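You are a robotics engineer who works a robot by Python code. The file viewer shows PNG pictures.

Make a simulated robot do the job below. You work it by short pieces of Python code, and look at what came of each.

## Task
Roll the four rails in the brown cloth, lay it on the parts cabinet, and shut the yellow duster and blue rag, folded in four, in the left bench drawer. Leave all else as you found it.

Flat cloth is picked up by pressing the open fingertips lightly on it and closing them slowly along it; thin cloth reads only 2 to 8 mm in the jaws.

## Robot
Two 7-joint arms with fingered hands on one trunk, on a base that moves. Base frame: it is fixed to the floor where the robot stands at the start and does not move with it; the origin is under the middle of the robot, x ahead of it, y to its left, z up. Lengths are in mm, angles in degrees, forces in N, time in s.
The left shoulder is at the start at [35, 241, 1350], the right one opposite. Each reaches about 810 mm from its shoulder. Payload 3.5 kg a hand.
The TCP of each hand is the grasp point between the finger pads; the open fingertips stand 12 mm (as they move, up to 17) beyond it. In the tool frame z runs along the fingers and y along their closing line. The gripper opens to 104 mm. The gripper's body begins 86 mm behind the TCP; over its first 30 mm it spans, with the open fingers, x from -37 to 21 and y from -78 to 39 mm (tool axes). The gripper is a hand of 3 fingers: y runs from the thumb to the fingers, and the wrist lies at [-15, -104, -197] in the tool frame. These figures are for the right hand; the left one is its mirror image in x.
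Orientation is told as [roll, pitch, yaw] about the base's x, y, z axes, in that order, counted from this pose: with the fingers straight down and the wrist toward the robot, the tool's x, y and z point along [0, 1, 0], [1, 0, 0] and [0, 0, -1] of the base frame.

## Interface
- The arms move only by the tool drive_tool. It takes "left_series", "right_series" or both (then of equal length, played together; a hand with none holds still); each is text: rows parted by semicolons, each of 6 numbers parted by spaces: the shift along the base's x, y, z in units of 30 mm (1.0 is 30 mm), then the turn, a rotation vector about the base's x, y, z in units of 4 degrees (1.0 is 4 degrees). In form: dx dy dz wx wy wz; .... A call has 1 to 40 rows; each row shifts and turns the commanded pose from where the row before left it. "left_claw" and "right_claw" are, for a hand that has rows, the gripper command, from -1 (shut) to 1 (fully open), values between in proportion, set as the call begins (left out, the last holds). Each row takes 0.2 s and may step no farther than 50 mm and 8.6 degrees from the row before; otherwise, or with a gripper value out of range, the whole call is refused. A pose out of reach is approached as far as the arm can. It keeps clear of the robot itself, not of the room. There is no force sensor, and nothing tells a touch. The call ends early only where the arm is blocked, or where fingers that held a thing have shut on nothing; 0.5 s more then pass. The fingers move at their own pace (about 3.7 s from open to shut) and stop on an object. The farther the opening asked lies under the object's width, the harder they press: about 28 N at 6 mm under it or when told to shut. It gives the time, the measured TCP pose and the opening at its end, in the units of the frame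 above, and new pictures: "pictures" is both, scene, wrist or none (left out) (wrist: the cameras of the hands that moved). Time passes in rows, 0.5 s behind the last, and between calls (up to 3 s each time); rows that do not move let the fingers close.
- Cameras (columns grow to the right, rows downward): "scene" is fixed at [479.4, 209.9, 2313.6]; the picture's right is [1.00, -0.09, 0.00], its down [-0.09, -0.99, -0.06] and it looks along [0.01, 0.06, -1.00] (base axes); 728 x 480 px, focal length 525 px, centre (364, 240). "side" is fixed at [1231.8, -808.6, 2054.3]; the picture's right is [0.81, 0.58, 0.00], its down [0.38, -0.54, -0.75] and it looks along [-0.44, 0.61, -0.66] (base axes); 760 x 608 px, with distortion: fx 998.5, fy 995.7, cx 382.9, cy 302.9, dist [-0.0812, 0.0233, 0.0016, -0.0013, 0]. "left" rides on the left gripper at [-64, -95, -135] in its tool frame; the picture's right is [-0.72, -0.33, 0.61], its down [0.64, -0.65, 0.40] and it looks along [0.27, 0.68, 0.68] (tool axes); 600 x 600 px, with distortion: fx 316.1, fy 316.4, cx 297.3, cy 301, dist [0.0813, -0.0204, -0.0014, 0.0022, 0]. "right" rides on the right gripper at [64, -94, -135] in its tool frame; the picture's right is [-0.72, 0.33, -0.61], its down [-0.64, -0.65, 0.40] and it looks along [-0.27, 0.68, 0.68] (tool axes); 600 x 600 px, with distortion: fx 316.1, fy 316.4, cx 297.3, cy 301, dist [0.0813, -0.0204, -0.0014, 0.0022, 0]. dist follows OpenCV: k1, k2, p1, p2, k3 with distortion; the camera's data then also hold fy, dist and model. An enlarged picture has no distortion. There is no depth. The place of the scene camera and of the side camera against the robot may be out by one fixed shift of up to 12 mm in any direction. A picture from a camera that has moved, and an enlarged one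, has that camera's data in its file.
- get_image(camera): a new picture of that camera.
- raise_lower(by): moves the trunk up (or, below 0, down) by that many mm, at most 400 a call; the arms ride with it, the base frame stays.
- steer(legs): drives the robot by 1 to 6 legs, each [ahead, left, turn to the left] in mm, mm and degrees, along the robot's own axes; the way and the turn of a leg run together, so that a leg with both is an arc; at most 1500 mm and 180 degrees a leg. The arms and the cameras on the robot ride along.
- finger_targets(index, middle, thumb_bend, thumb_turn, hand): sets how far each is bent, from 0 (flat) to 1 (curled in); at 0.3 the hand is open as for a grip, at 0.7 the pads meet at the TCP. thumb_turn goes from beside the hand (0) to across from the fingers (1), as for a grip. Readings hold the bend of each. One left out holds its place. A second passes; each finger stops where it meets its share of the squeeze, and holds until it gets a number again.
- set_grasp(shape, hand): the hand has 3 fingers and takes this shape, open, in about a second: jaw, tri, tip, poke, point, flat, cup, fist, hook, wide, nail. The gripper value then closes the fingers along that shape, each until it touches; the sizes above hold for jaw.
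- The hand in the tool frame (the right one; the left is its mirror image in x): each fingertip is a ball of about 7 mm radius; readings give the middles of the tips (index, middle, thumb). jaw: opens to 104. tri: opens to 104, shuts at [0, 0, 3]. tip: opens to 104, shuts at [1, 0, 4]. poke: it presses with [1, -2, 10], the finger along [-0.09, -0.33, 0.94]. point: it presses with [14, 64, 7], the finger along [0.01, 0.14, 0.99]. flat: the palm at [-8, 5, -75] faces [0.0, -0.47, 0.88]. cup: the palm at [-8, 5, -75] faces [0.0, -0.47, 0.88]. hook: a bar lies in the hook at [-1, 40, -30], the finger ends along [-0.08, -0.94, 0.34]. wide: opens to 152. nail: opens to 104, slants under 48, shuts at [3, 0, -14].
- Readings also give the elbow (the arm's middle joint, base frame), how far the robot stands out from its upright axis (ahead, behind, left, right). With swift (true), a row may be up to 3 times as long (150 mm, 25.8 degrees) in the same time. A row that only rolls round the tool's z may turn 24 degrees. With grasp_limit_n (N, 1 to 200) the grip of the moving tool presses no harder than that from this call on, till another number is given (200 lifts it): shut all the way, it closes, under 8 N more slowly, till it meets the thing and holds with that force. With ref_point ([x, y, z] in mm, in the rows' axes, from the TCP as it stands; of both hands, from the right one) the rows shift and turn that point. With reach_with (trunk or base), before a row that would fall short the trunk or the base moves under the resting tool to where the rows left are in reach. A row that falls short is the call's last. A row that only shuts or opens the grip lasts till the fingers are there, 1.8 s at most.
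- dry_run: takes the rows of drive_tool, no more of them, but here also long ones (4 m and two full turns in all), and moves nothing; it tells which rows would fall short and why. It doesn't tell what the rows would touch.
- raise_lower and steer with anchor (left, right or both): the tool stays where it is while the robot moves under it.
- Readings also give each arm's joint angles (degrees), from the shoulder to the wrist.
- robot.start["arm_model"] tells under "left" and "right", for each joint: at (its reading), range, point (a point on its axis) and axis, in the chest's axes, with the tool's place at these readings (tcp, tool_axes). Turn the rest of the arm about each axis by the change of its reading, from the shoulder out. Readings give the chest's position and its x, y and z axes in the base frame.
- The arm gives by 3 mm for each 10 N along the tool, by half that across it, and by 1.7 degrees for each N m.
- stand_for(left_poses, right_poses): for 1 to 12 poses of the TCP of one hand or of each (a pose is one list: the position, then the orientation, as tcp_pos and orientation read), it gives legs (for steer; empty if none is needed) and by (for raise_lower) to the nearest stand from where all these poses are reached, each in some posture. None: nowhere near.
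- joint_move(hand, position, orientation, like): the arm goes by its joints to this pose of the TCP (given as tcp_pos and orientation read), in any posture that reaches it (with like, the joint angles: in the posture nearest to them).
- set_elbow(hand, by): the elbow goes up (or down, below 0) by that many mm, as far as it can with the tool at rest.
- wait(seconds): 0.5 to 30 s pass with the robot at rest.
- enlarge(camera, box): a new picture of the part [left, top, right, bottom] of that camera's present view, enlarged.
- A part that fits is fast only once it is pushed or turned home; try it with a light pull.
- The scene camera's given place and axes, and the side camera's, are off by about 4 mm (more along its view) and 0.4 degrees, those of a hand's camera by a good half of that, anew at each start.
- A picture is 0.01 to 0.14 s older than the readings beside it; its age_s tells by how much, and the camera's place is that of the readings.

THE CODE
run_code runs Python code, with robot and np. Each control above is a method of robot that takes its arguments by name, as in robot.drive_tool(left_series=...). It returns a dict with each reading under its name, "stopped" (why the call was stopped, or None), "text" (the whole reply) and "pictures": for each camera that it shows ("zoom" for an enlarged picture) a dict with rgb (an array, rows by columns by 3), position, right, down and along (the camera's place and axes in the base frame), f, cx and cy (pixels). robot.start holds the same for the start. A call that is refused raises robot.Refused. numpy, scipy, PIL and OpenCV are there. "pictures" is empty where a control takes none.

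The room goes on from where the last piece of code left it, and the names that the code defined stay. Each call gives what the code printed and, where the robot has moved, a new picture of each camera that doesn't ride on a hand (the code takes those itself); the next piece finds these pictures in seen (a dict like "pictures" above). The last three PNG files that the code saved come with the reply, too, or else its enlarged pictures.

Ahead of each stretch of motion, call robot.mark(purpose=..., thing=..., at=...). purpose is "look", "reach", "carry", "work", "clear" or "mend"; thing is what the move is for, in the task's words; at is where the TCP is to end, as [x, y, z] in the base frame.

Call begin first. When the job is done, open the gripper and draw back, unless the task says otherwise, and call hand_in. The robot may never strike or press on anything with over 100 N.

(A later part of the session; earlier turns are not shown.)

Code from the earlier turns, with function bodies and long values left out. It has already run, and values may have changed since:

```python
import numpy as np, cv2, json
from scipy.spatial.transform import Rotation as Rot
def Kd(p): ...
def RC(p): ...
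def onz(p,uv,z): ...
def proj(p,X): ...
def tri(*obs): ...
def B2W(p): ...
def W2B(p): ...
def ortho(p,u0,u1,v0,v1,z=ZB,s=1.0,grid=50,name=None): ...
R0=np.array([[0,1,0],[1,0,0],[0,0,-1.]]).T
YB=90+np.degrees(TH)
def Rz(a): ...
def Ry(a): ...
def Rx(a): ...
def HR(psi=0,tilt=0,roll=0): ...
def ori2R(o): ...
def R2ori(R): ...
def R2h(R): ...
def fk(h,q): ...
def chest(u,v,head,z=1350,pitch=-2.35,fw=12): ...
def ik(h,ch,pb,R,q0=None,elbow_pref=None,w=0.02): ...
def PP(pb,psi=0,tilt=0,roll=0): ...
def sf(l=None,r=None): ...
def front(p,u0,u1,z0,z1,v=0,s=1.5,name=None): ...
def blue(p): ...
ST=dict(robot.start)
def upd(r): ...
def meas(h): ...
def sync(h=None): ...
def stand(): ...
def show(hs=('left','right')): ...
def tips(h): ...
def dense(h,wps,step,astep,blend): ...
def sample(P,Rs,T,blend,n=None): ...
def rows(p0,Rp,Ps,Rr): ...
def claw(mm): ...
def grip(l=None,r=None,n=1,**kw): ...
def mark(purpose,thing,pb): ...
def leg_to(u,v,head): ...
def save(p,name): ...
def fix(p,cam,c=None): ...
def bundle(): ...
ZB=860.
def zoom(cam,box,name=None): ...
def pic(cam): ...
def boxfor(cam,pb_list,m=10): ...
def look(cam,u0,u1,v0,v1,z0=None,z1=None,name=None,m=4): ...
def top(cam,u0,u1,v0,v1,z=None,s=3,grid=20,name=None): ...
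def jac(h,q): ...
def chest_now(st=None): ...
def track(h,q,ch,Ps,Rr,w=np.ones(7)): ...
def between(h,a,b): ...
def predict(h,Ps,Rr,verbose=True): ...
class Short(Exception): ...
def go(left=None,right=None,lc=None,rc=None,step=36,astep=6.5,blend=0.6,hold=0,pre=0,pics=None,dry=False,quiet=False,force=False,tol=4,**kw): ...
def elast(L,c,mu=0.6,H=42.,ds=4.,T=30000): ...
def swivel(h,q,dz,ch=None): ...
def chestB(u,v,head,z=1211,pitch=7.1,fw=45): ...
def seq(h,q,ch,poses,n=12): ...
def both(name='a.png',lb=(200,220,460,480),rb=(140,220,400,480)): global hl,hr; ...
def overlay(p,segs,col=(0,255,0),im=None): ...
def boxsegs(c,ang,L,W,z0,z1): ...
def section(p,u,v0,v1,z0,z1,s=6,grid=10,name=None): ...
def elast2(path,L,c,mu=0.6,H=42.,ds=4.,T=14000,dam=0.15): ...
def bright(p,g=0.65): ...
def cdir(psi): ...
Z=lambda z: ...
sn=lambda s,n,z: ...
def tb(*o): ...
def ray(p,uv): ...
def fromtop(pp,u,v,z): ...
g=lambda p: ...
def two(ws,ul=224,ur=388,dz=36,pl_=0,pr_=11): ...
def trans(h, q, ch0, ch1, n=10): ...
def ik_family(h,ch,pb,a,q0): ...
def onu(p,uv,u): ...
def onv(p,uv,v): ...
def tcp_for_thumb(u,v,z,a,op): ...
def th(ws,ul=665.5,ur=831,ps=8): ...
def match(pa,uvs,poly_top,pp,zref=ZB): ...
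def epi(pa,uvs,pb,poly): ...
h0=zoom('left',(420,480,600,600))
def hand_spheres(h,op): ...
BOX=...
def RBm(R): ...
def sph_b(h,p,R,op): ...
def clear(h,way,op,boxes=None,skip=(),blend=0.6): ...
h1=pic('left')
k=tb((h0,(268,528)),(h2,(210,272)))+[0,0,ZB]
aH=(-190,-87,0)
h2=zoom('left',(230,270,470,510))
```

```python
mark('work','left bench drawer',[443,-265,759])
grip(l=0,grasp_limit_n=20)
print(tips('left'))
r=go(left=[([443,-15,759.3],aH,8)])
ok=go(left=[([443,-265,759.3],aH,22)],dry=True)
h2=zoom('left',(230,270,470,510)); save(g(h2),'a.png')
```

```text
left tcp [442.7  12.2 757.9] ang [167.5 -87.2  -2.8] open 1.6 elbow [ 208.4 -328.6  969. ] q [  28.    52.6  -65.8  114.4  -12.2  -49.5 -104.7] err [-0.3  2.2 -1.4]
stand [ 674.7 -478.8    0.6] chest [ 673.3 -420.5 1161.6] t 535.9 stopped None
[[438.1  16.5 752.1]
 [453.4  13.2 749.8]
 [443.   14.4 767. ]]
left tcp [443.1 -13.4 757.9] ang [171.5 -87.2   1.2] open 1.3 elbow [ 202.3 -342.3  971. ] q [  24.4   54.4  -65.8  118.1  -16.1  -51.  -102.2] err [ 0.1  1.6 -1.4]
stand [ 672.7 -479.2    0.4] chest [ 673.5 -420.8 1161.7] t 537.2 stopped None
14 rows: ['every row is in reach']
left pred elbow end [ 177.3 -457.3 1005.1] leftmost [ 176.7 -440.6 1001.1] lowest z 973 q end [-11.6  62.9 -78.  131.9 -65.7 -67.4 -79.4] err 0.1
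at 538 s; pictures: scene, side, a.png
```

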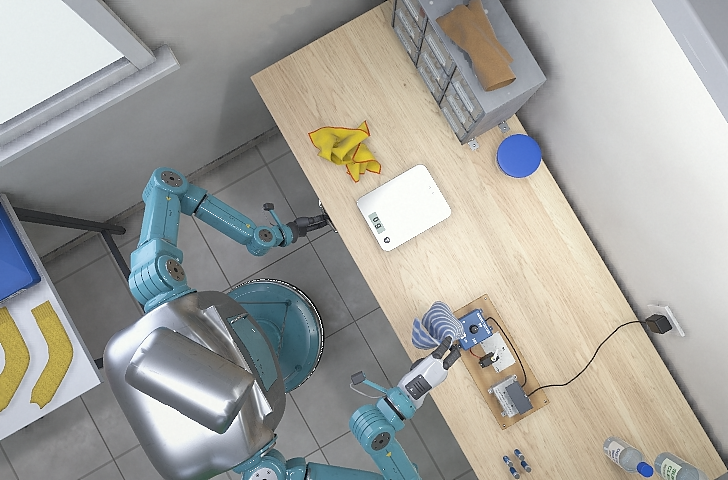

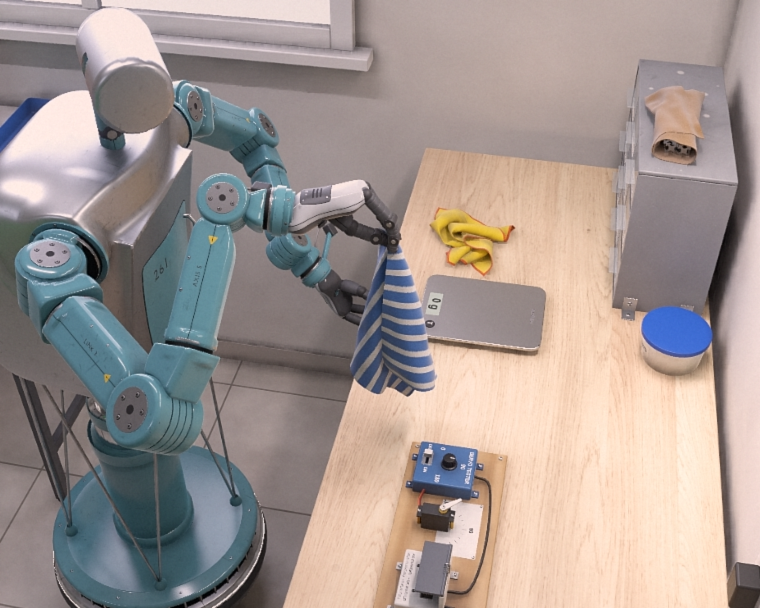

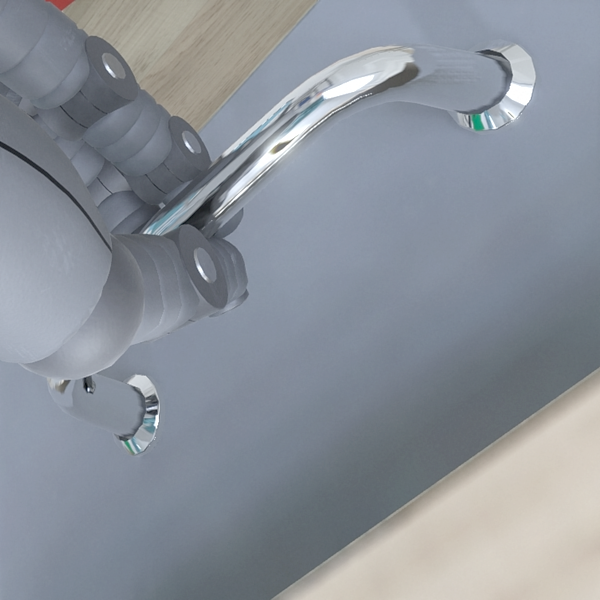

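```python
go(left=[([443,-195,759.3],aH,20)],tol=6)
im,pp=top('scene',60,860,-260,60,z=720,s=1.1,grid=50,name='t.png')
ps=look('side',100,790,-220,0,700,830,'s.png')
h1=pic('left'); save(g(h1),'a.png')
```

```text
left tcp [ 443.6 -192.8  757.9] ang [171.6 -87.3   1.2] open 1.3 elbow [ 179.  -430.5  995. ] q [ -2.7  62.2 -72.  132.4 -50.9 -62.1 -85.8] err [ 0.6  2.2 -1.4]
stand [ 672.7 -479.1    0.4] chest [ 673.6 -420.9 1161.7] t 540.8 stopped None
at 541 s; pictures: scene, side, t.png, s.png, a.png
```

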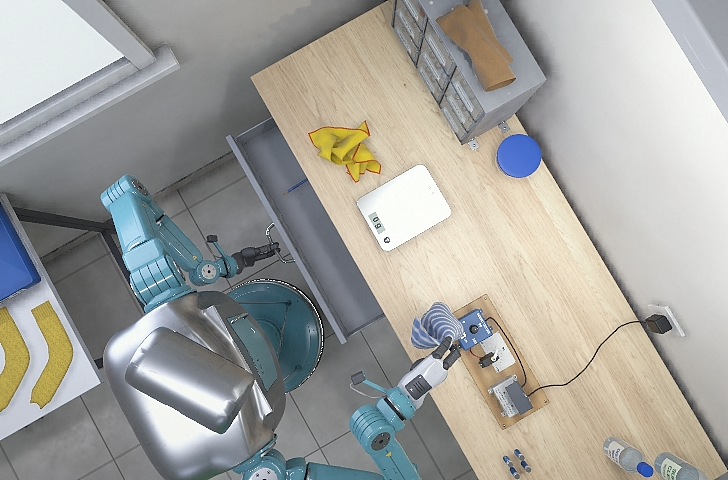

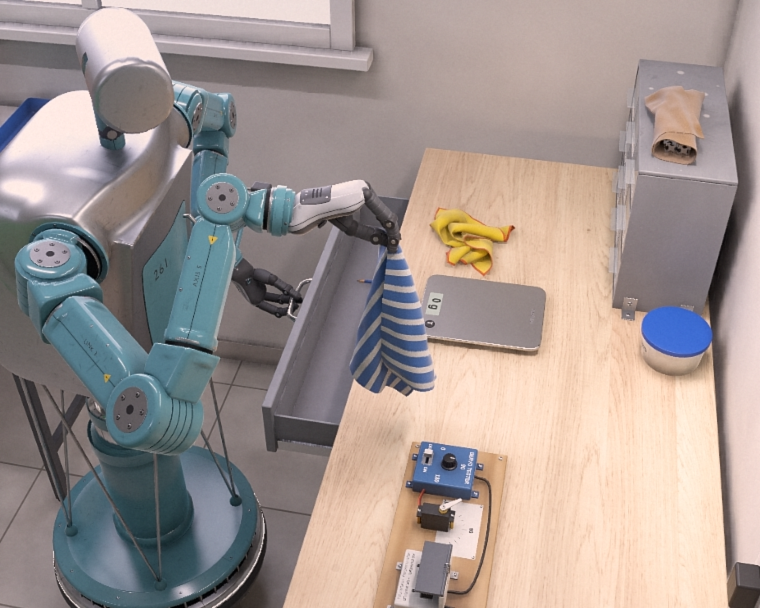

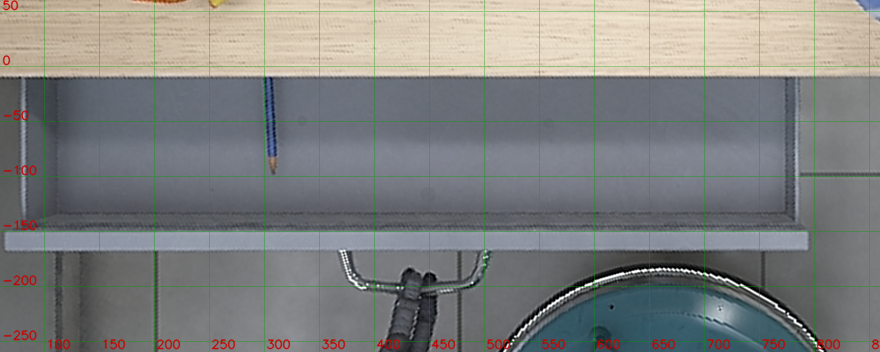

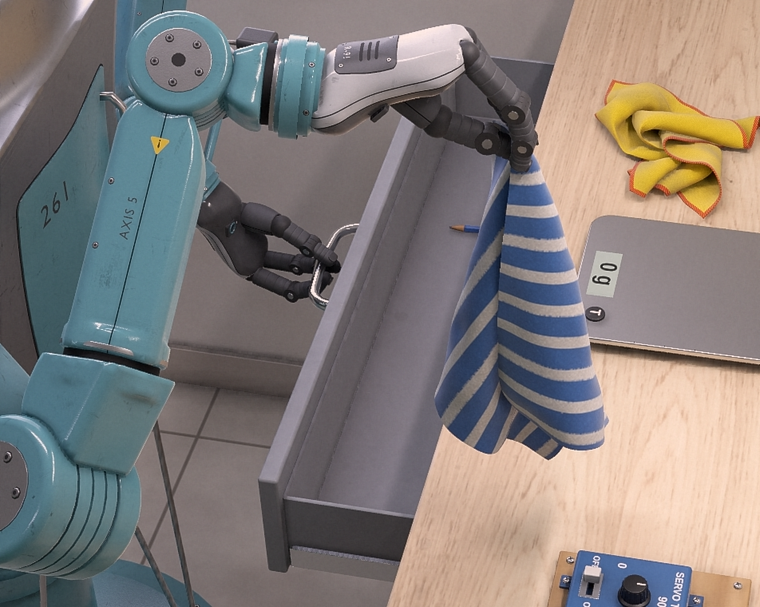

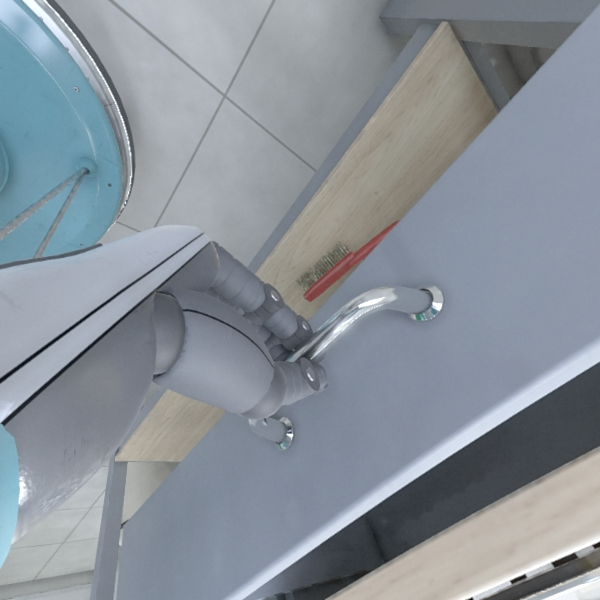

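```python
mark('work','left bench drawer',[443,-285,759])
if go(left=[([443,-287,759.3],aH,10)],dry=True):
    go(left=[([443,-287,759.3],aH,10)],tol=6)
    im,pp=top('scene',60,860,-330,60,z=720,s=1.1,grid=50,name='t.png')
    ps=look('side',100,790,-300,0,700,830,'s.png')
```

```text
11 rows: ['every row is in reach']
left pred elbow end [ 178.6 -467.1 1007. ] leftmost [ 176.8 -443.3 1001.7] lowest z 998 q end [-14.9  62.6 -79.1 130.8 -70.1 -68.8 -77.6] err 0.2
left tcp [ 443.2 -284.3  758. ] ang [169.5 -87.4  -0.6] open 1.3 elbow [ 179.2 -469.  1005. ] q [-15.2  62.1 -78.1 130.3 -70.2 -68.4 -77.5] err [ 0.2  2.7 -1.3]
stand [ 672.7 -479.1    0.4] chest [ 673.6 -420.8 1161.7] t 543.3 stopped None
at 543 s; pictures: scene, side, t.png, s.png
```

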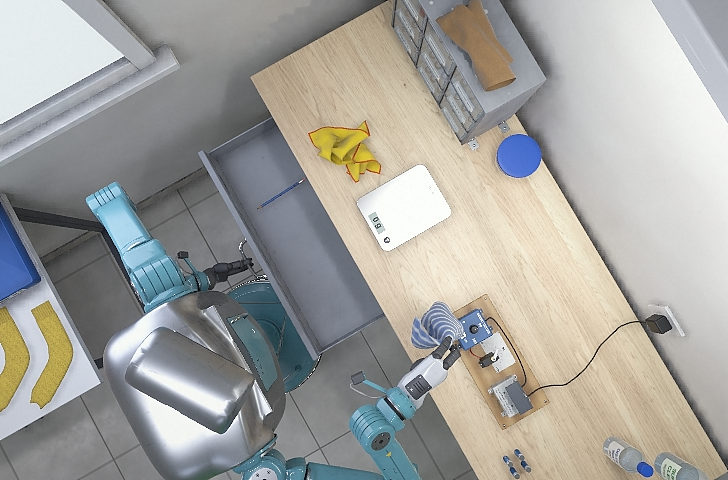

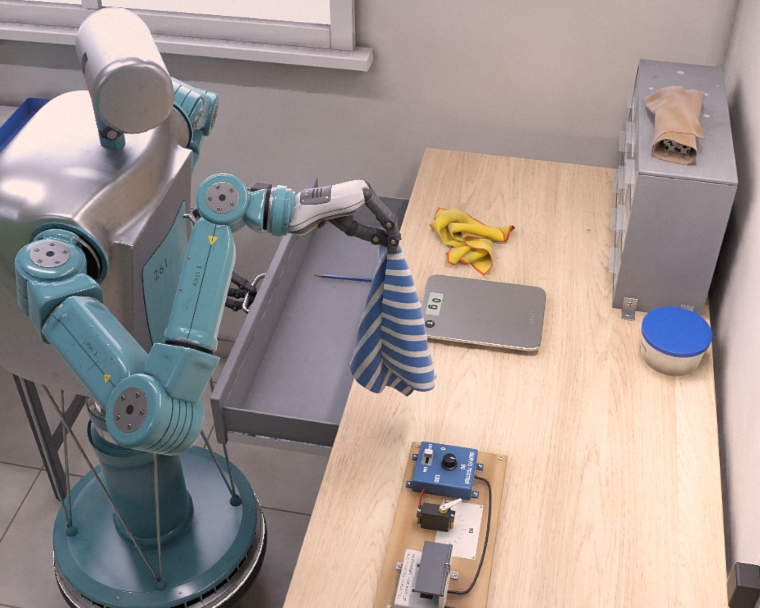

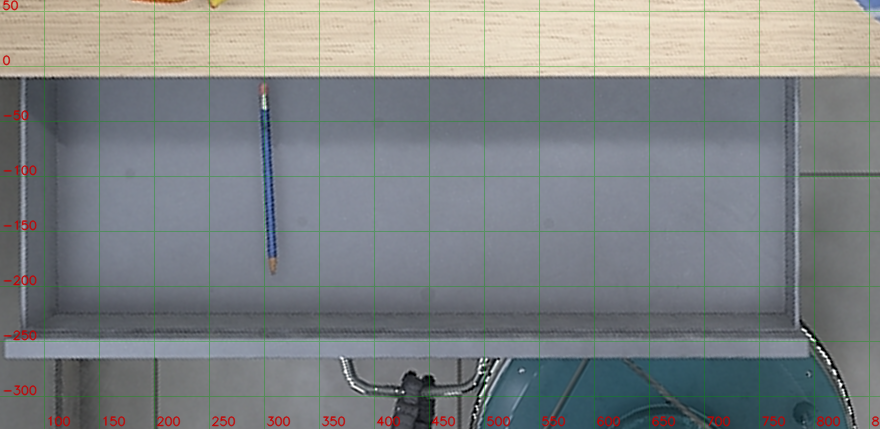

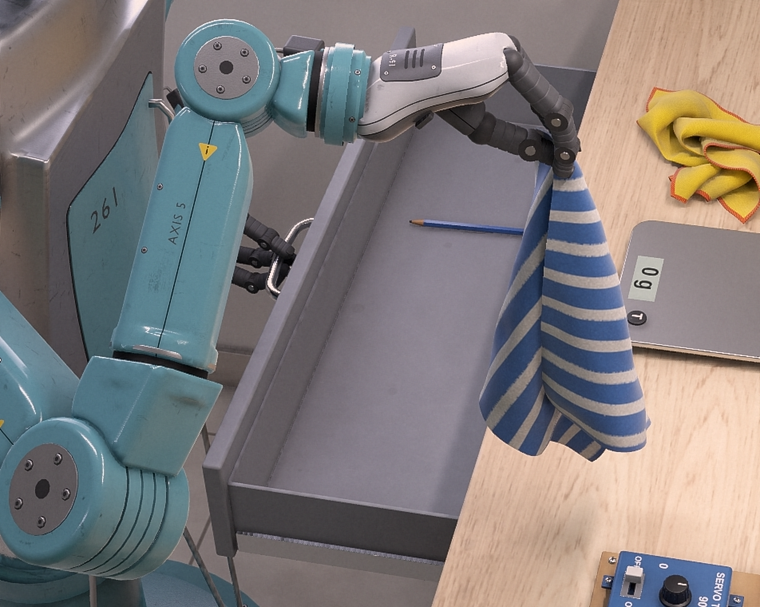

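```python
print('pencil tip',tb((pp,fromtop(pp,308,-190,720)),(ps,(409,221)))+[0,0,ZB])
print('floor spot',tb((pp,fromtop(pp,558,-143,720)),(ps,(393,357)))+[0,0,ZB])
print('front top right outer',tb((pp,fromtop(pp,794,-265,720)),(ps,(204,468)))+[0,0,ZB])
print('side wall top front',tb((pp,fromtop(pp,786,-243,720)),(ps,(229,485)))+[0,0,ZB])
pr=look('side',790,900,0,140,950,1270,'s.png')
pt=zoom('scene',(395,290,480,365),'t.png')
hr=pic('right'); save(g(hr),'a.png')
```

```text
pencil tip [ 305.8 -191.4  708.6]
floor spot [ 559.8 -140.2  753.8]
front top right outer [ 784.9 -248.7  811.2]
side wall top front [ 779.4 -231.   787.6]
at 543 s; pictures: s.png, t.png, a.png
```

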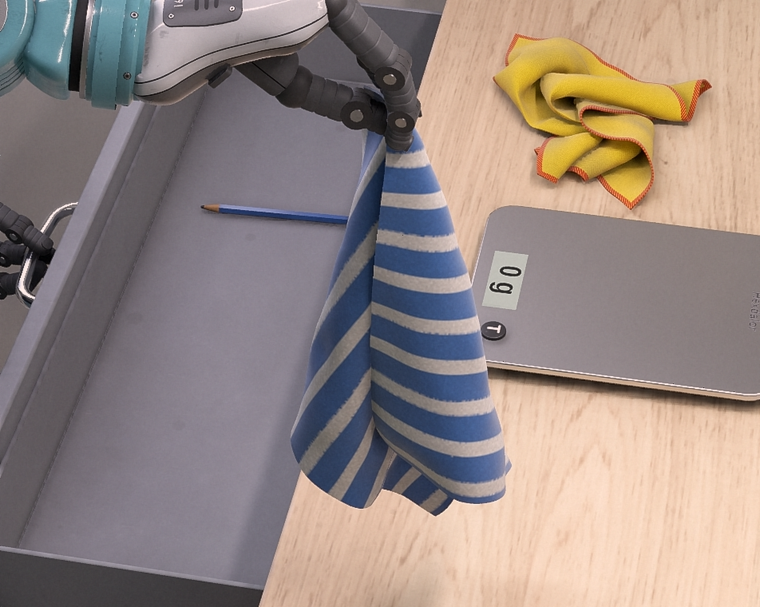

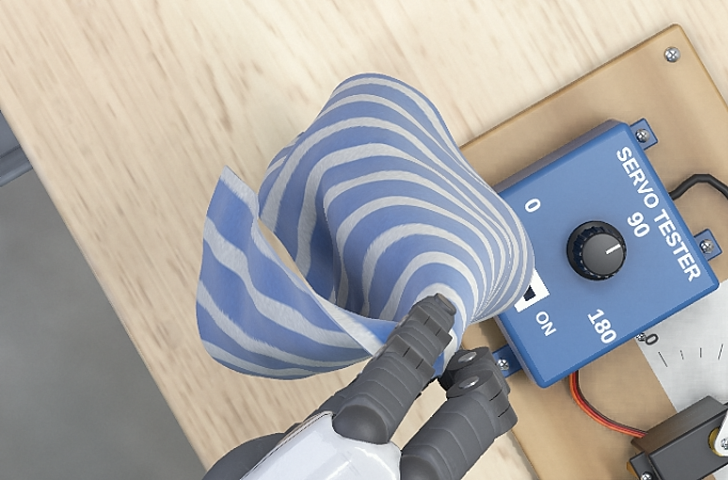

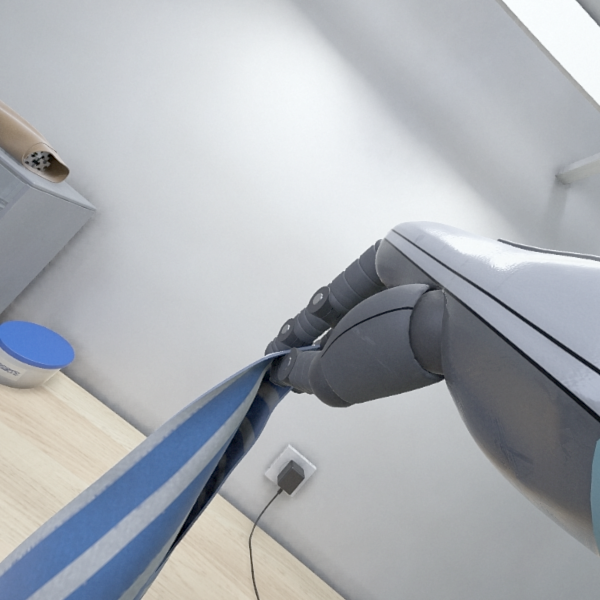

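```python
BOX.update({'dfront':((103,-250,695),(786,-230,812)),'dright':((771,-231,700),(781,300,789)),'dleft':((107,-231,700),(117,300,789)),'dfloor':((110,-231,690),(780,300,705))})
L=[([443,-316,759.3],aH,14),([395,-335,805],(-115,-25,60)),([380,-300,870],(-90,0,85)),([400,-70,930],(-85,0,62)),([470,-10,975],(-45,0,15)),([560,10,1015],(0,0,-35)),([640,10,1030],(15,0,-72))]
clear('left',L,34)
go(left=L,dry=True,astep=8)
q=np.array(ST['left_joint angles']); ch=chest_now()
seq('left',q,ch,[(str(i),w[0],w[1]) for i,w in enumerate(L)])
```

```text
left {'dfront': (27.2, 'thumb', [443.0, -289.0, 759.0]), 'dfloor': (54.5, 'index', [443.0, -289.0, 759.0])}
45 rows: ['left hand would fall short: row 18, 19, 20, 21, 22, 23, 24, 25, 26, 27, 28, 29, 30, 31, 32, 33, 34, 35, 36, 37, 38, 39, 40 (row 18: joint 4 at its end (1 is at the shoulder); short by 10.0 mm and 1.0 degrees; another posture of the arm reaches the last pose; with reach_with the robot looks for a place from which the rows are in reach)']
left pred elbow end [ 359.8 -301.4  882.4] leftmost [ 130.1 -401.4 1154.3] lowest z 882 q end [ 24.5  15.8 -20.8 134.4  26.  -63.6  82.3] err 14.7
left 0 q [-18.8  61.8 -80.6 128.8 -75.7 -70.8 -75.1] elbow [ 181.  -479.6 1008.9] min u 180 wrist [ 424.5 -507.2  873.9] err 0.0
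left 1 q [ -18.3   99.1  -79.1  137.7 -107.1  -42.3   27.6] elbow [ 130.7 -390.4 1173.6] min u 130 wrist [ 283.1 -463.   950.4] err 0.1
left 2 q [ -19.7   89.4  -80.5  126.1 -128.4  -78.3   52.4] elbow [ 131.8 -415.6 1128.8] min u 130 wrist [ 275.5 -495.4  902.2] err 0.2
left 3 q [ 23.4  99.8 -54.7 143.7 -51.3 -20.1  48.8] elbow [ 131.8 -395.2 1190.1] min u 130 wrist [ 309.  -244.2 1034.8] err 9.0
left 4 q [ 70.1  57.9 -53.4 131.   60.1 -77.6  15.8] elbow [ 188.7 -239.1 1085.1] min u 131 wrist [ 422.  -109.6 1169.5] err 13.8
left 5 q [ 61.4  48.4 -42.2 127.6  57.5 -73.6  75.5] elbow [ 219.1 -221.9 1042.8] min u 191 wrist [ 434.5  -94.3 1168. ] err 0.0
left 6 q [ 35.3  33.9 -36.1 134.4  21.2 -54.6 105.8] elbow [ 277.7 -269.9  934.7] min u 220 wrist [ 481.3 -140.5 1076.7] err 0.0
at 543 s; pictures: scene, side
```

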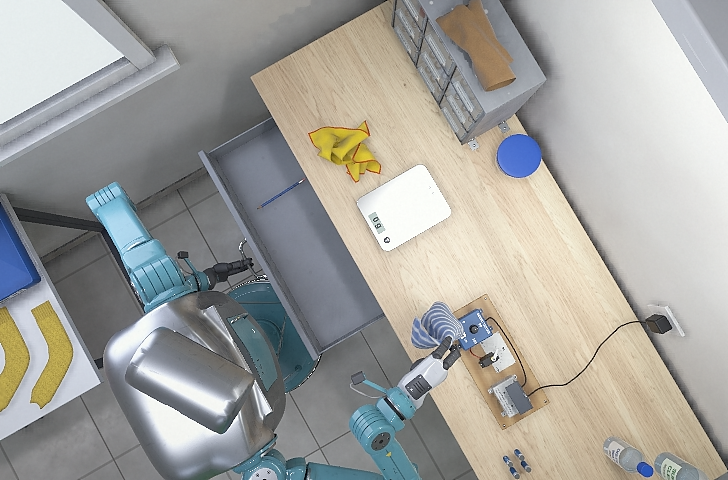

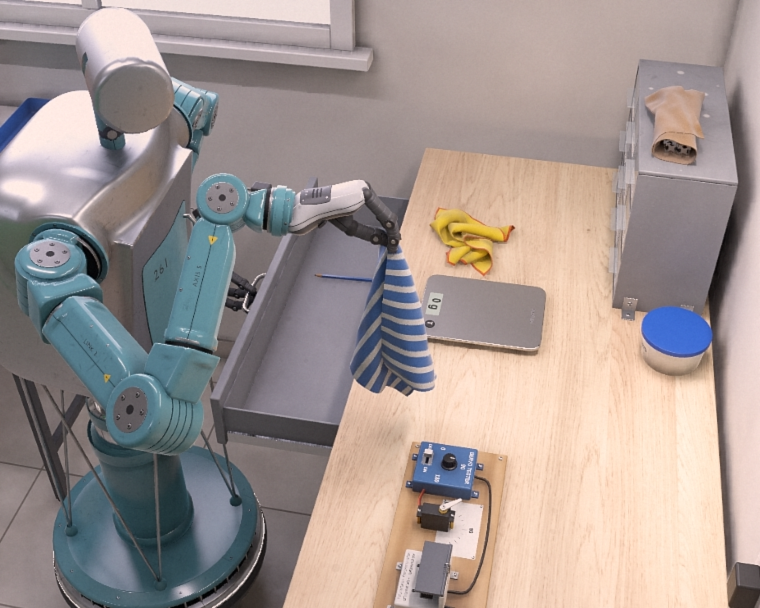

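```python
def ANG(z,y):
    z=np.array(z,float); z/=np.linalg.norm(z); y=np.array(y,float); y-=z*(y@z); y/=np.linalg.norm(y); x=np.cross(y,z)
    Mb=np.stack([x,y,z],1); Bm=np.stack([B2W(e)-B2W(np.zeros(3)) for e in np.eye(3)],1)
    e=Rot.from_matrix(Bm@Mb@R0.T).as_euler('ZYX',degrees=True)
    return (float(e[0]-YB),float(-e[1]),float(e[2]))
print(ANG((0,0,-1),(0,1,0)),ANG((1,0,0),(0,1,0)))
def wdist(h,way,ch=None):
    ch=ch or chest_now(); Dn=dense(h,way,36,6.5,0.6); P,Rs=sample(*Dn,0.6,60)
    sh=W2B(ch[0]+ch[1]@jac(h,np.array(ST[h+'_joint angles']))[3][1])
    d=[np.linalg.norm(sph_b(h,p,R,0)[0][13]-sh) for p,R in zip(P,Rs)]
    print('wrist-shoulder',round(min(d)),int(np.argmin(d)),round(max(d)))
L=[([443,-316,759.3],aH,14),([400,-335,795],ANG((.15,1,-.1),(.7,0,-.7))),([400,-290,860],ANG((.1,1,-.05),(1,0,0))),([450,-60,900],ANG((.2,1,-.2),(.85,0,.5))),([550,15,960],ANG((.6,.6,-.45),(.1,.55,.8))),([650,25,1025],(15,0,-72))]
wdist('left',L); clear('left',L,34)
go(left=L,dry=True,astep=8)
seq('left',q,ch,[(str(i),w[0],w[1]) for i,w in enumerate(L)])
```

```text
(9.485745522397337e-13, -0.0, 0.0) (9.592326932761353e-13, 1.144999685326866e-12, -89.99999999999858)
wrist-shoulder 291 53 327
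left {'slab': (40.4, 'thumb', [480.0, -38.0, 918.0]), 'dfront': (-22.2, 'camera', [445.0, -84.0, 896.0]), 'dfloor': (54.2, 'index', [443.0, -289.0, 759.0])}
40 rows: ['every row is in reach']
left pred elbow end [ 236.6 -224.7 1011.7] leftmost [ 132.3 -409.2 1122.3] lowest z 999 q end [ 56.8  44.9 -61.4 130.4  11.3 -47.3 132.2] err 0.1
left 0 q [-18.8  61.8 -80.6 128.8 -75.7 -70.8 -75.1] elbow [ 181.  -479.6 1008.9] min u 180 wrist [ 424.5 -507.2  873.9] err 0.0
left 1 q [ -18.3   83.7  -84.5  127.7 -107.3  -58.2   -1.8] elbow [ 136.5 -430.6 1102.9] min u 136 wrist [ 309.3 -511.5  898.2] err 0.0
left 2 q [ -13.1   87.3  -81.8  124.  -131.9  -73.    55.4] elbow [ 133.1 -417.  1117.6] min u 133 wrist [ 276.6 -474.9  884.4] err 0.0
left 3 q [  14.8   76.6  -60.1  122.3 -119.5  -44.1  107.2] elbow [ 145.2 -381.4 1066.1] min u 132 wrist [ 316.  -239.   896.1] err 0.0
left 4 q [ 29.7  58.4 -53.2 125.7 -66.6 -25.6 132. ] elbow [ 187.4 -326.7  998. ] min u 147 wrist [ 406.5 -156.6  961. ] err 0.1
left 5 q [ 57.   45.  -61.6 130.4  11.2 -47.3 132.4] elbow [ 236.4 -224.5 1012.2] min u 189 wrist [ 491.3 -125.5 1071.7] err 0.2
at 543 s; pictures: scene, side
```

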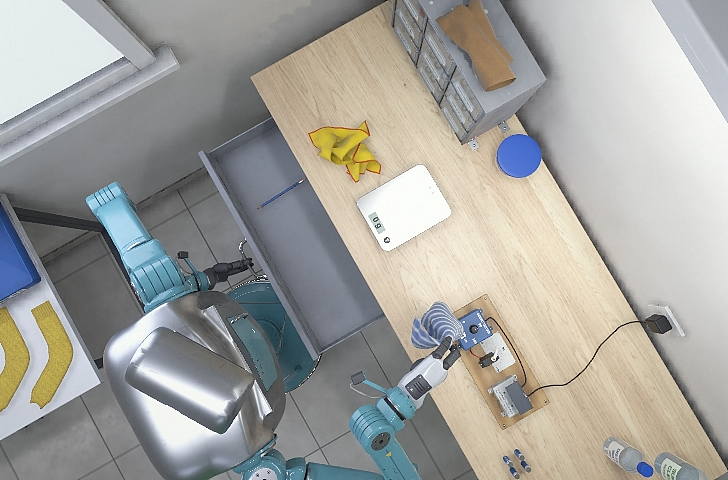

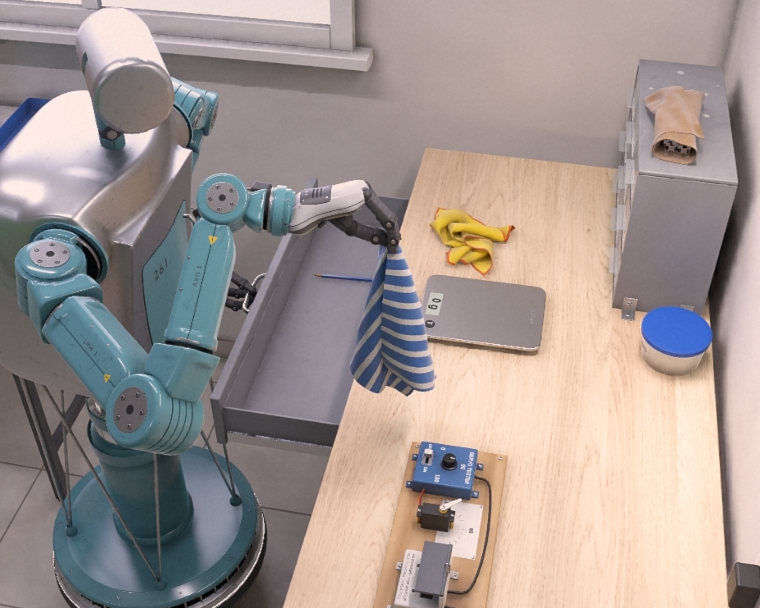

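```python
L=[([443,-316,759.3],aH,14),([400,-335,800],ANG((.15,1,-.1),(.7,0,-.7))),([390,-290,905],ANG((.1,1,0),(1,0,0))),([440,-50,950],ANG((.2,1,-.15),(.9,0,.4))),([550,25,985],ANG((.6,.6,-.45),(.15,.55,.8))),([645,25,1025],(15,0,-72))]
wdist('left',L); clear('left',L,34)
BOXh={'handle':((372,-298,751),(514,-284,766))}
clear('left',L,34,BOXh)
go(left=L,dry=True,astep=8)
```

```text
wrist-shoulder 274 25 310
left {'dfront': (21.0, 'camera', [425.0, -121.0, 937.0]), 'dfloor': (54.2, 'index', [443.0, -289.0, 759.0])}
left {'handle': (8.4, 'index', [443.0, -299.0, 759.0])}
41 rows: ['every row is in reach']
left pred elbow end [ 234.9 -230.3 1007.3] leftmost [ 130.  -399.  1158.2] lowest z 1002 q end [ 54.8  45.2 -59.  130.6  12.6 -46.9 130.1] err 0.1
at 543 s; pictures: scene, side
```

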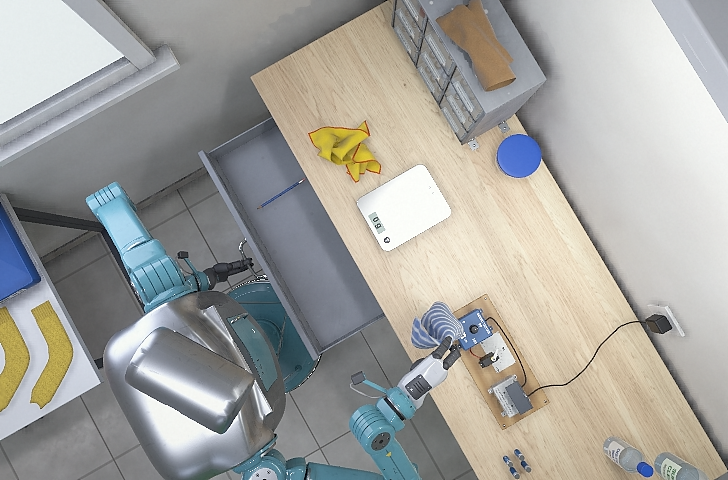

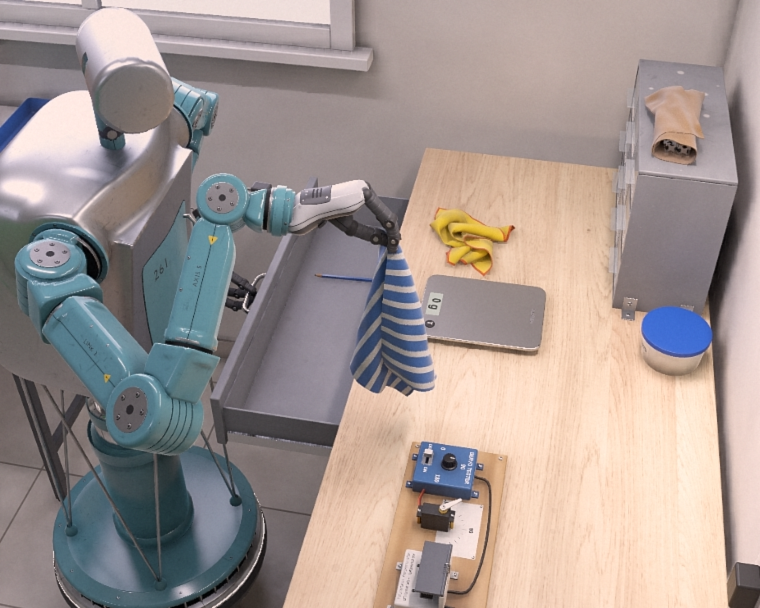

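```python
mark('clear','left bench drawer',[443,-316,759])
grip(l=34,grasp_limit_n=200)
mark('reach','blue rag',[800,35,1030])
L[-1]=([690,30,1025],(0,0,-72))
Rr=[([830,110,1254],(50,45,0))]
wdist('left',L)
if go(left=L,right=Rr,dry=True,astep=8):
    go(left=L,right=Rr,astep=8)
    hl=pic('left'); save(g(hl),'a.png')
    im,pp=top('scene',660,920,-60,200,z=1030,s=3,name='t.png')
    pr=look('side',680,900,-30,170,950,1270,'s.png')
```

```text
left tcp [ 442.7 -287.   757.9] ang [168.2 -87.2  -1.9] open 35.8 elbow [ 179.2 -469.  1006. ] q [-15.5  62.2 -78.3 130.3 -70.4 -68.6 -77.4] err [-0.3 -0.  -1.4]
stand [ 672.7 -479.1    0.4] chest [ 673.4 -421.3 1161.7] t 544.8 stopped None
wrist-shoulder 274 25 347
41 rows: ['every row is in reach']
left pred elbow end [ 243.9 -190.8 1053.3] leftmost [ 129.8 -399.1 1158.5] lowest z 1001 q end [ 71.4  43.5 -74.2 118.6  26.9 -27.8 123.9] err 0.1
right pred elbow end [1113.4 -175.6 1118.4] leftmost [1110.8 -170.7 1138.3] lowest z 1118 q end [ 83.1  44.6 -31.5  97.4  89.4 -55.6  -5.8] err 0.1
left tcp [ 690.    29.7 1023.8] ang [  0.1   0.1 -71.9] open 35.8 elbow [ 244.5 -192.4 1051. ] q [ 70.7  43.4 -73.7 118.6  26.8 -27.9 123.3] err [-0.  -0.3 -1.2]
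right tcp [ 829.4  109.4 1253.6] ang [50.  45.1 -0.2] open 0.0 elbow [1113.1 -175.7 1116. ] q [ 82.6  44.4 -30.9  97.9  88.5 -55.7  -5.4] err [-0.6 -0.6 -0.4]
stand [ 672.7 -479.1    0.4] chest [ 673.5 -421.4 1162.1] t 554.0 stopped None
at 555 s; pictures: scene, side, a.png, t.png, s.png
```

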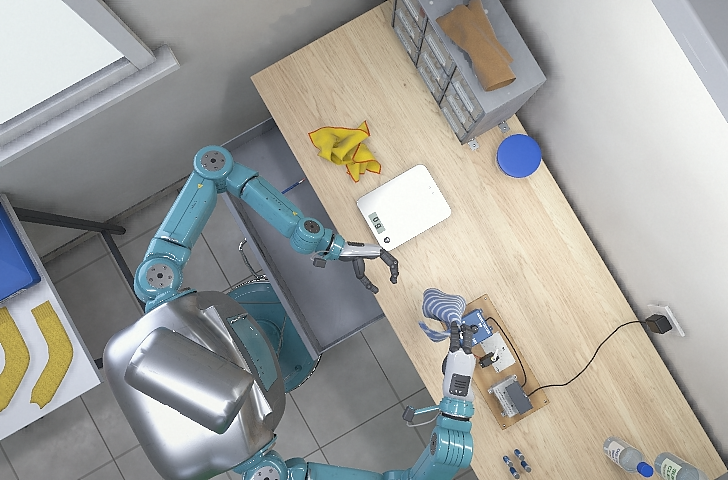

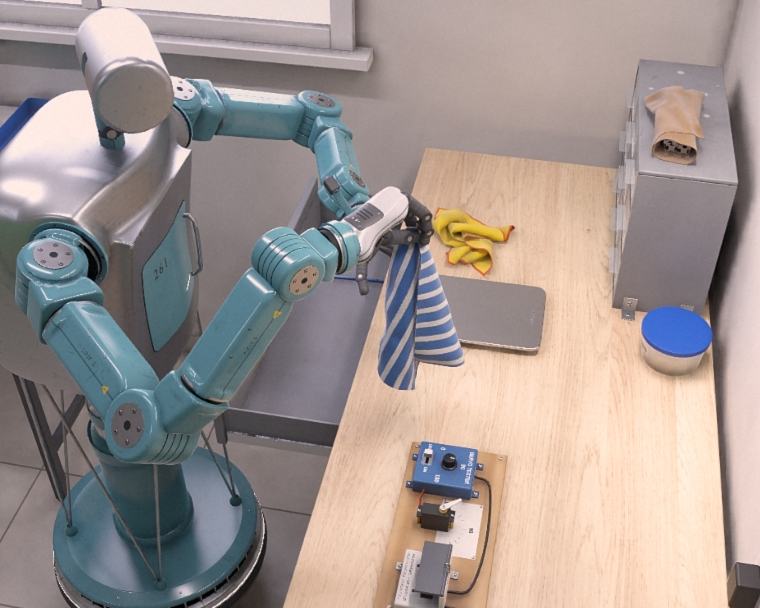

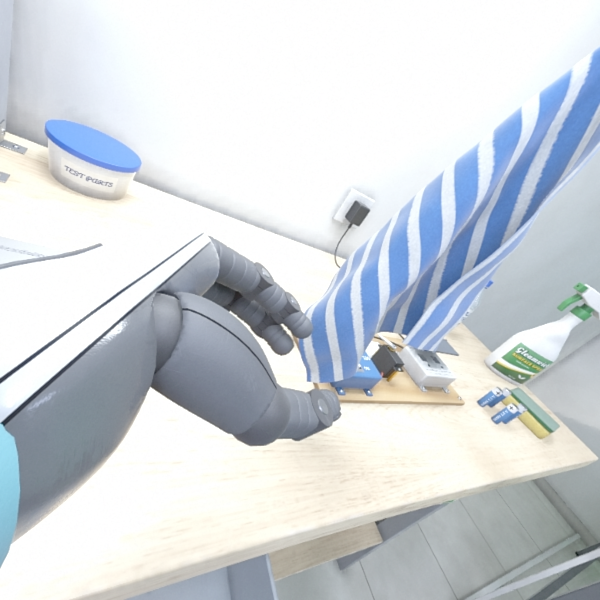

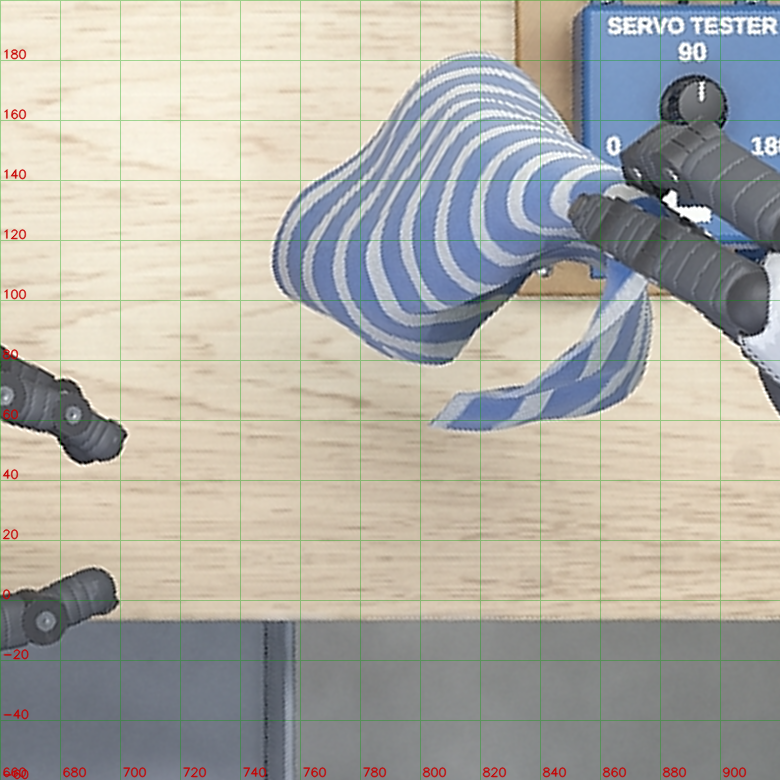

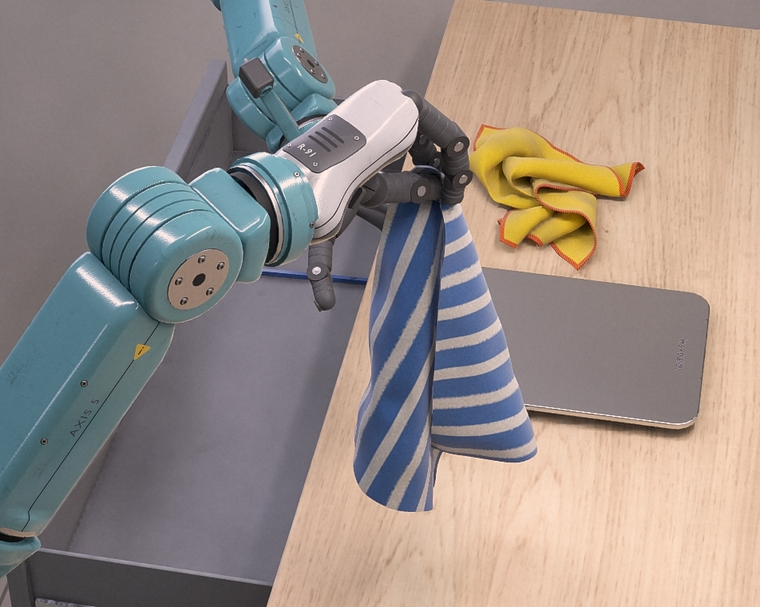

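```python
hl=zoom('left',(370,200,560,390)); save(g(hl),'a.png')
im,pp=top('scene',760,900,20,140,z=1030,s=5,grid=10,name='t.png')
```

```text
at 555 s; pictures: a.png, t.png
```

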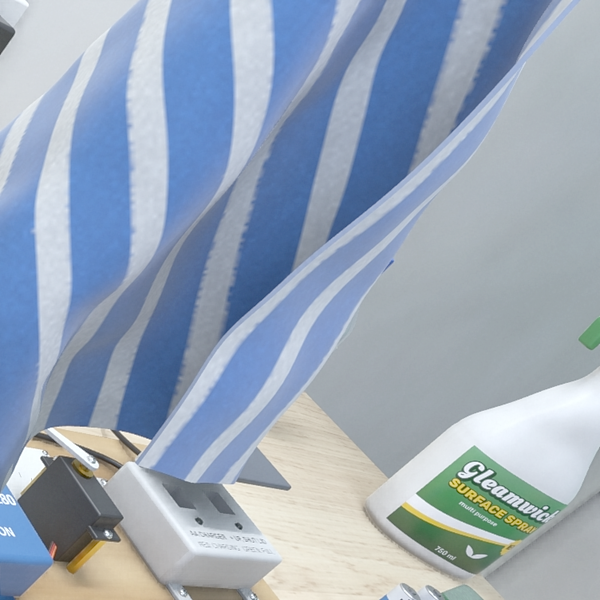

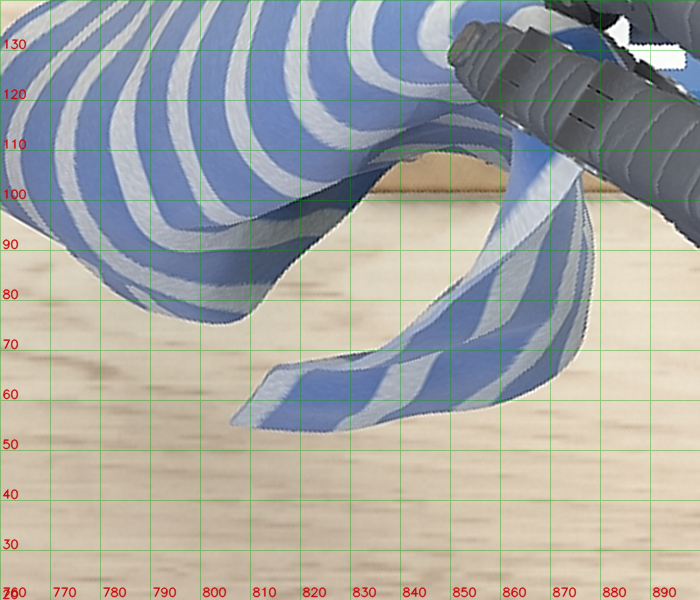

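```python
P3=tb((pp,fromtop(pp,806,55,1030)),(hl,(137,465)))+[0,0,ZB]; print('P3',P3)
print('kink',tb((pp,fromtop(pp,815,67,1030)),(hl,(224,335)))+[0,0,ZB])
print('hem 2nd',tb((pp,fromtop(pp,828,54,1030)),(hl,(190,482)))+[0,0,ZB])
print('hem 3rd',tb((pp,fromtop(pp,850,58,1030)),(hl,(227,484)))+[0,0,ZB])
print('edge',tb((pp,fromtop(pp,840,73,1030)),(hl,(330,240)))+[0,0,ZB])
print(meas('right')[0])
```

```text
P3 [ 806.4   56.  1024.5]
kink [ 810.3   66.  1062.1]
hem 2nd [ 828.9   54.6 1023.3]
hem 3rd [ 851.5   58.2 1022.1]
edge [ 829.1   71.8 1092.3]
[ 829.4  109.4 1253.6]
at 555 s; pictures: none, as the robot has not moved
```

```python
aL=(14,0,-78)
mark('reach','blue rag',[828,59,1044])
go(left=[([745,50,1042],(10,0,-76),25),([790,58,1045],aL,14)],lc=claw(26))
print(tips('left'))
hl=zoom('left',(230,240,450,460)); save(g(hl),'a.png')
im,pp=top('scene',740,900,10,140,z=1040,s=4.5,grid=10,name='t.png')
```

```text
left tcp [ 790.1   57.8 1043.7] ang [ 14.    0.1 -77.9] open 25.0 elbow [ 367.9 -162.4  987. ] q [ 61.8  17.1 -66.3 110.8   0.7 -50.7 135.9] err [ 0.1 -0.2 -1.3]
stand [ 672.7 -479.1    0.4] chest [ 673.5 -421.3 1161.8] t 557.2 stopped None
[[ 790.1   78.6 1048.4]
 [ 787.1   77.8 1031.2]
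 [ 798.2   38.  1043.5]]
at 557 s; pictures: scene, side, a.png, t.png
```

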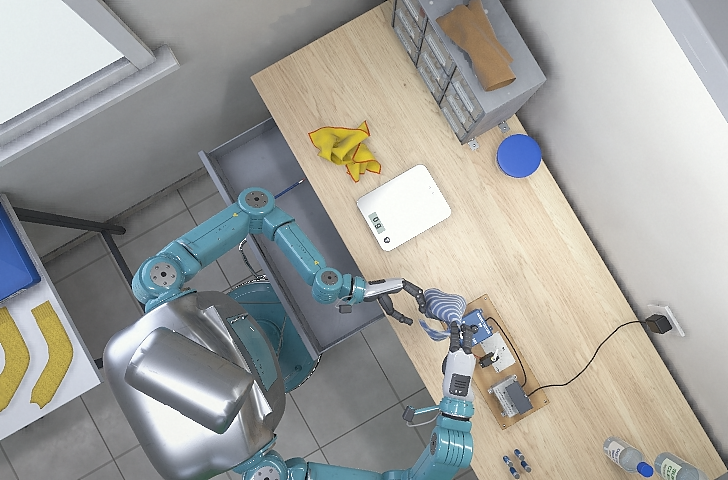

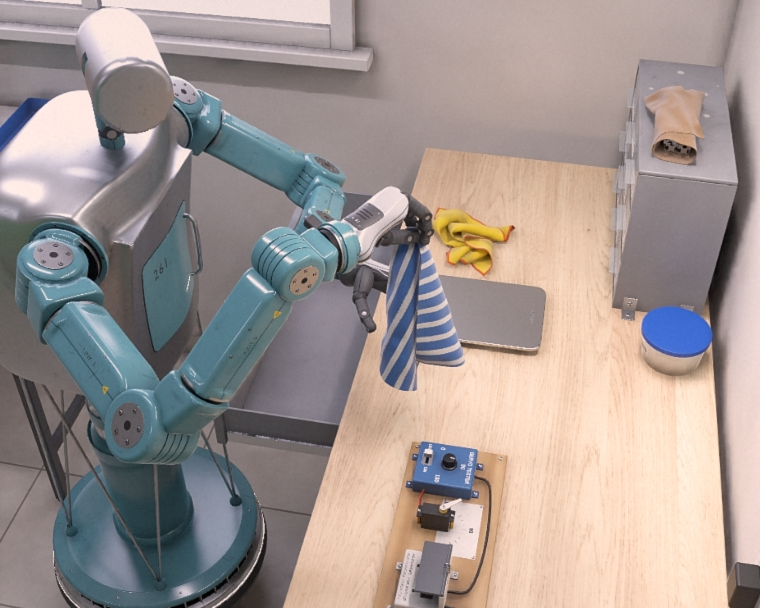

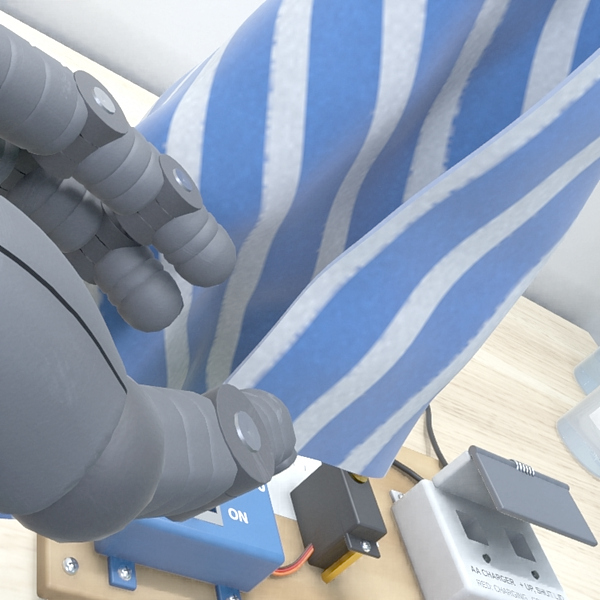

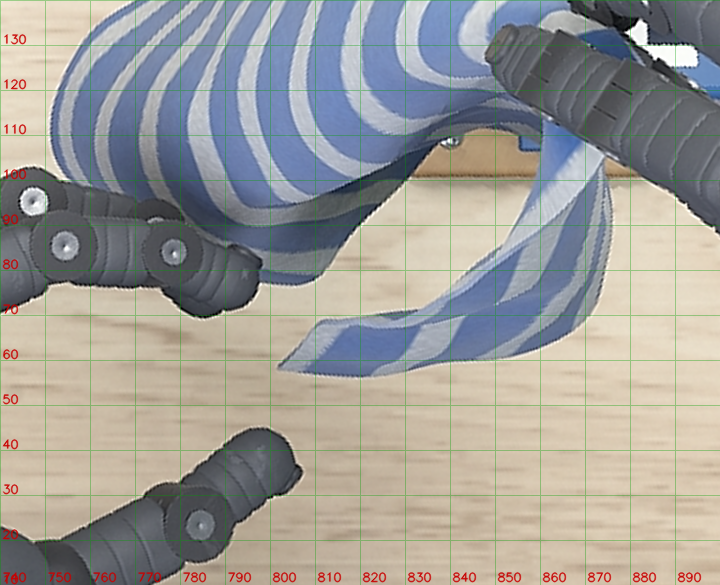

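```python
go(left=[([800,61.5,1045],aL,10),([825,62,1045],aL,10)])
h1=zoom('left',(230,240,450,460))
im,pp=top('scene',740,900,10,140,z=1040,s=4.5,grid=10,name='t.png')
save(g(h1),'a.png')
```

```text
left tcp [ 824.5   62.8 1044.3] ang [ 14.    0.1 -77.9] open 25.0 elbow [ 401.  -154.3  988. ] q [ 63.   10.7 -67.4 104.8  -1.2 -51.  136.3] err [-0.5  0.8 -0.7]
stand [ 672.7 -479.1    0.4] chest [ 673.4 -421.3 1161.9] t 559.5 stopped None
at 560 s; pictures: scene, side, t.png, a.png
```

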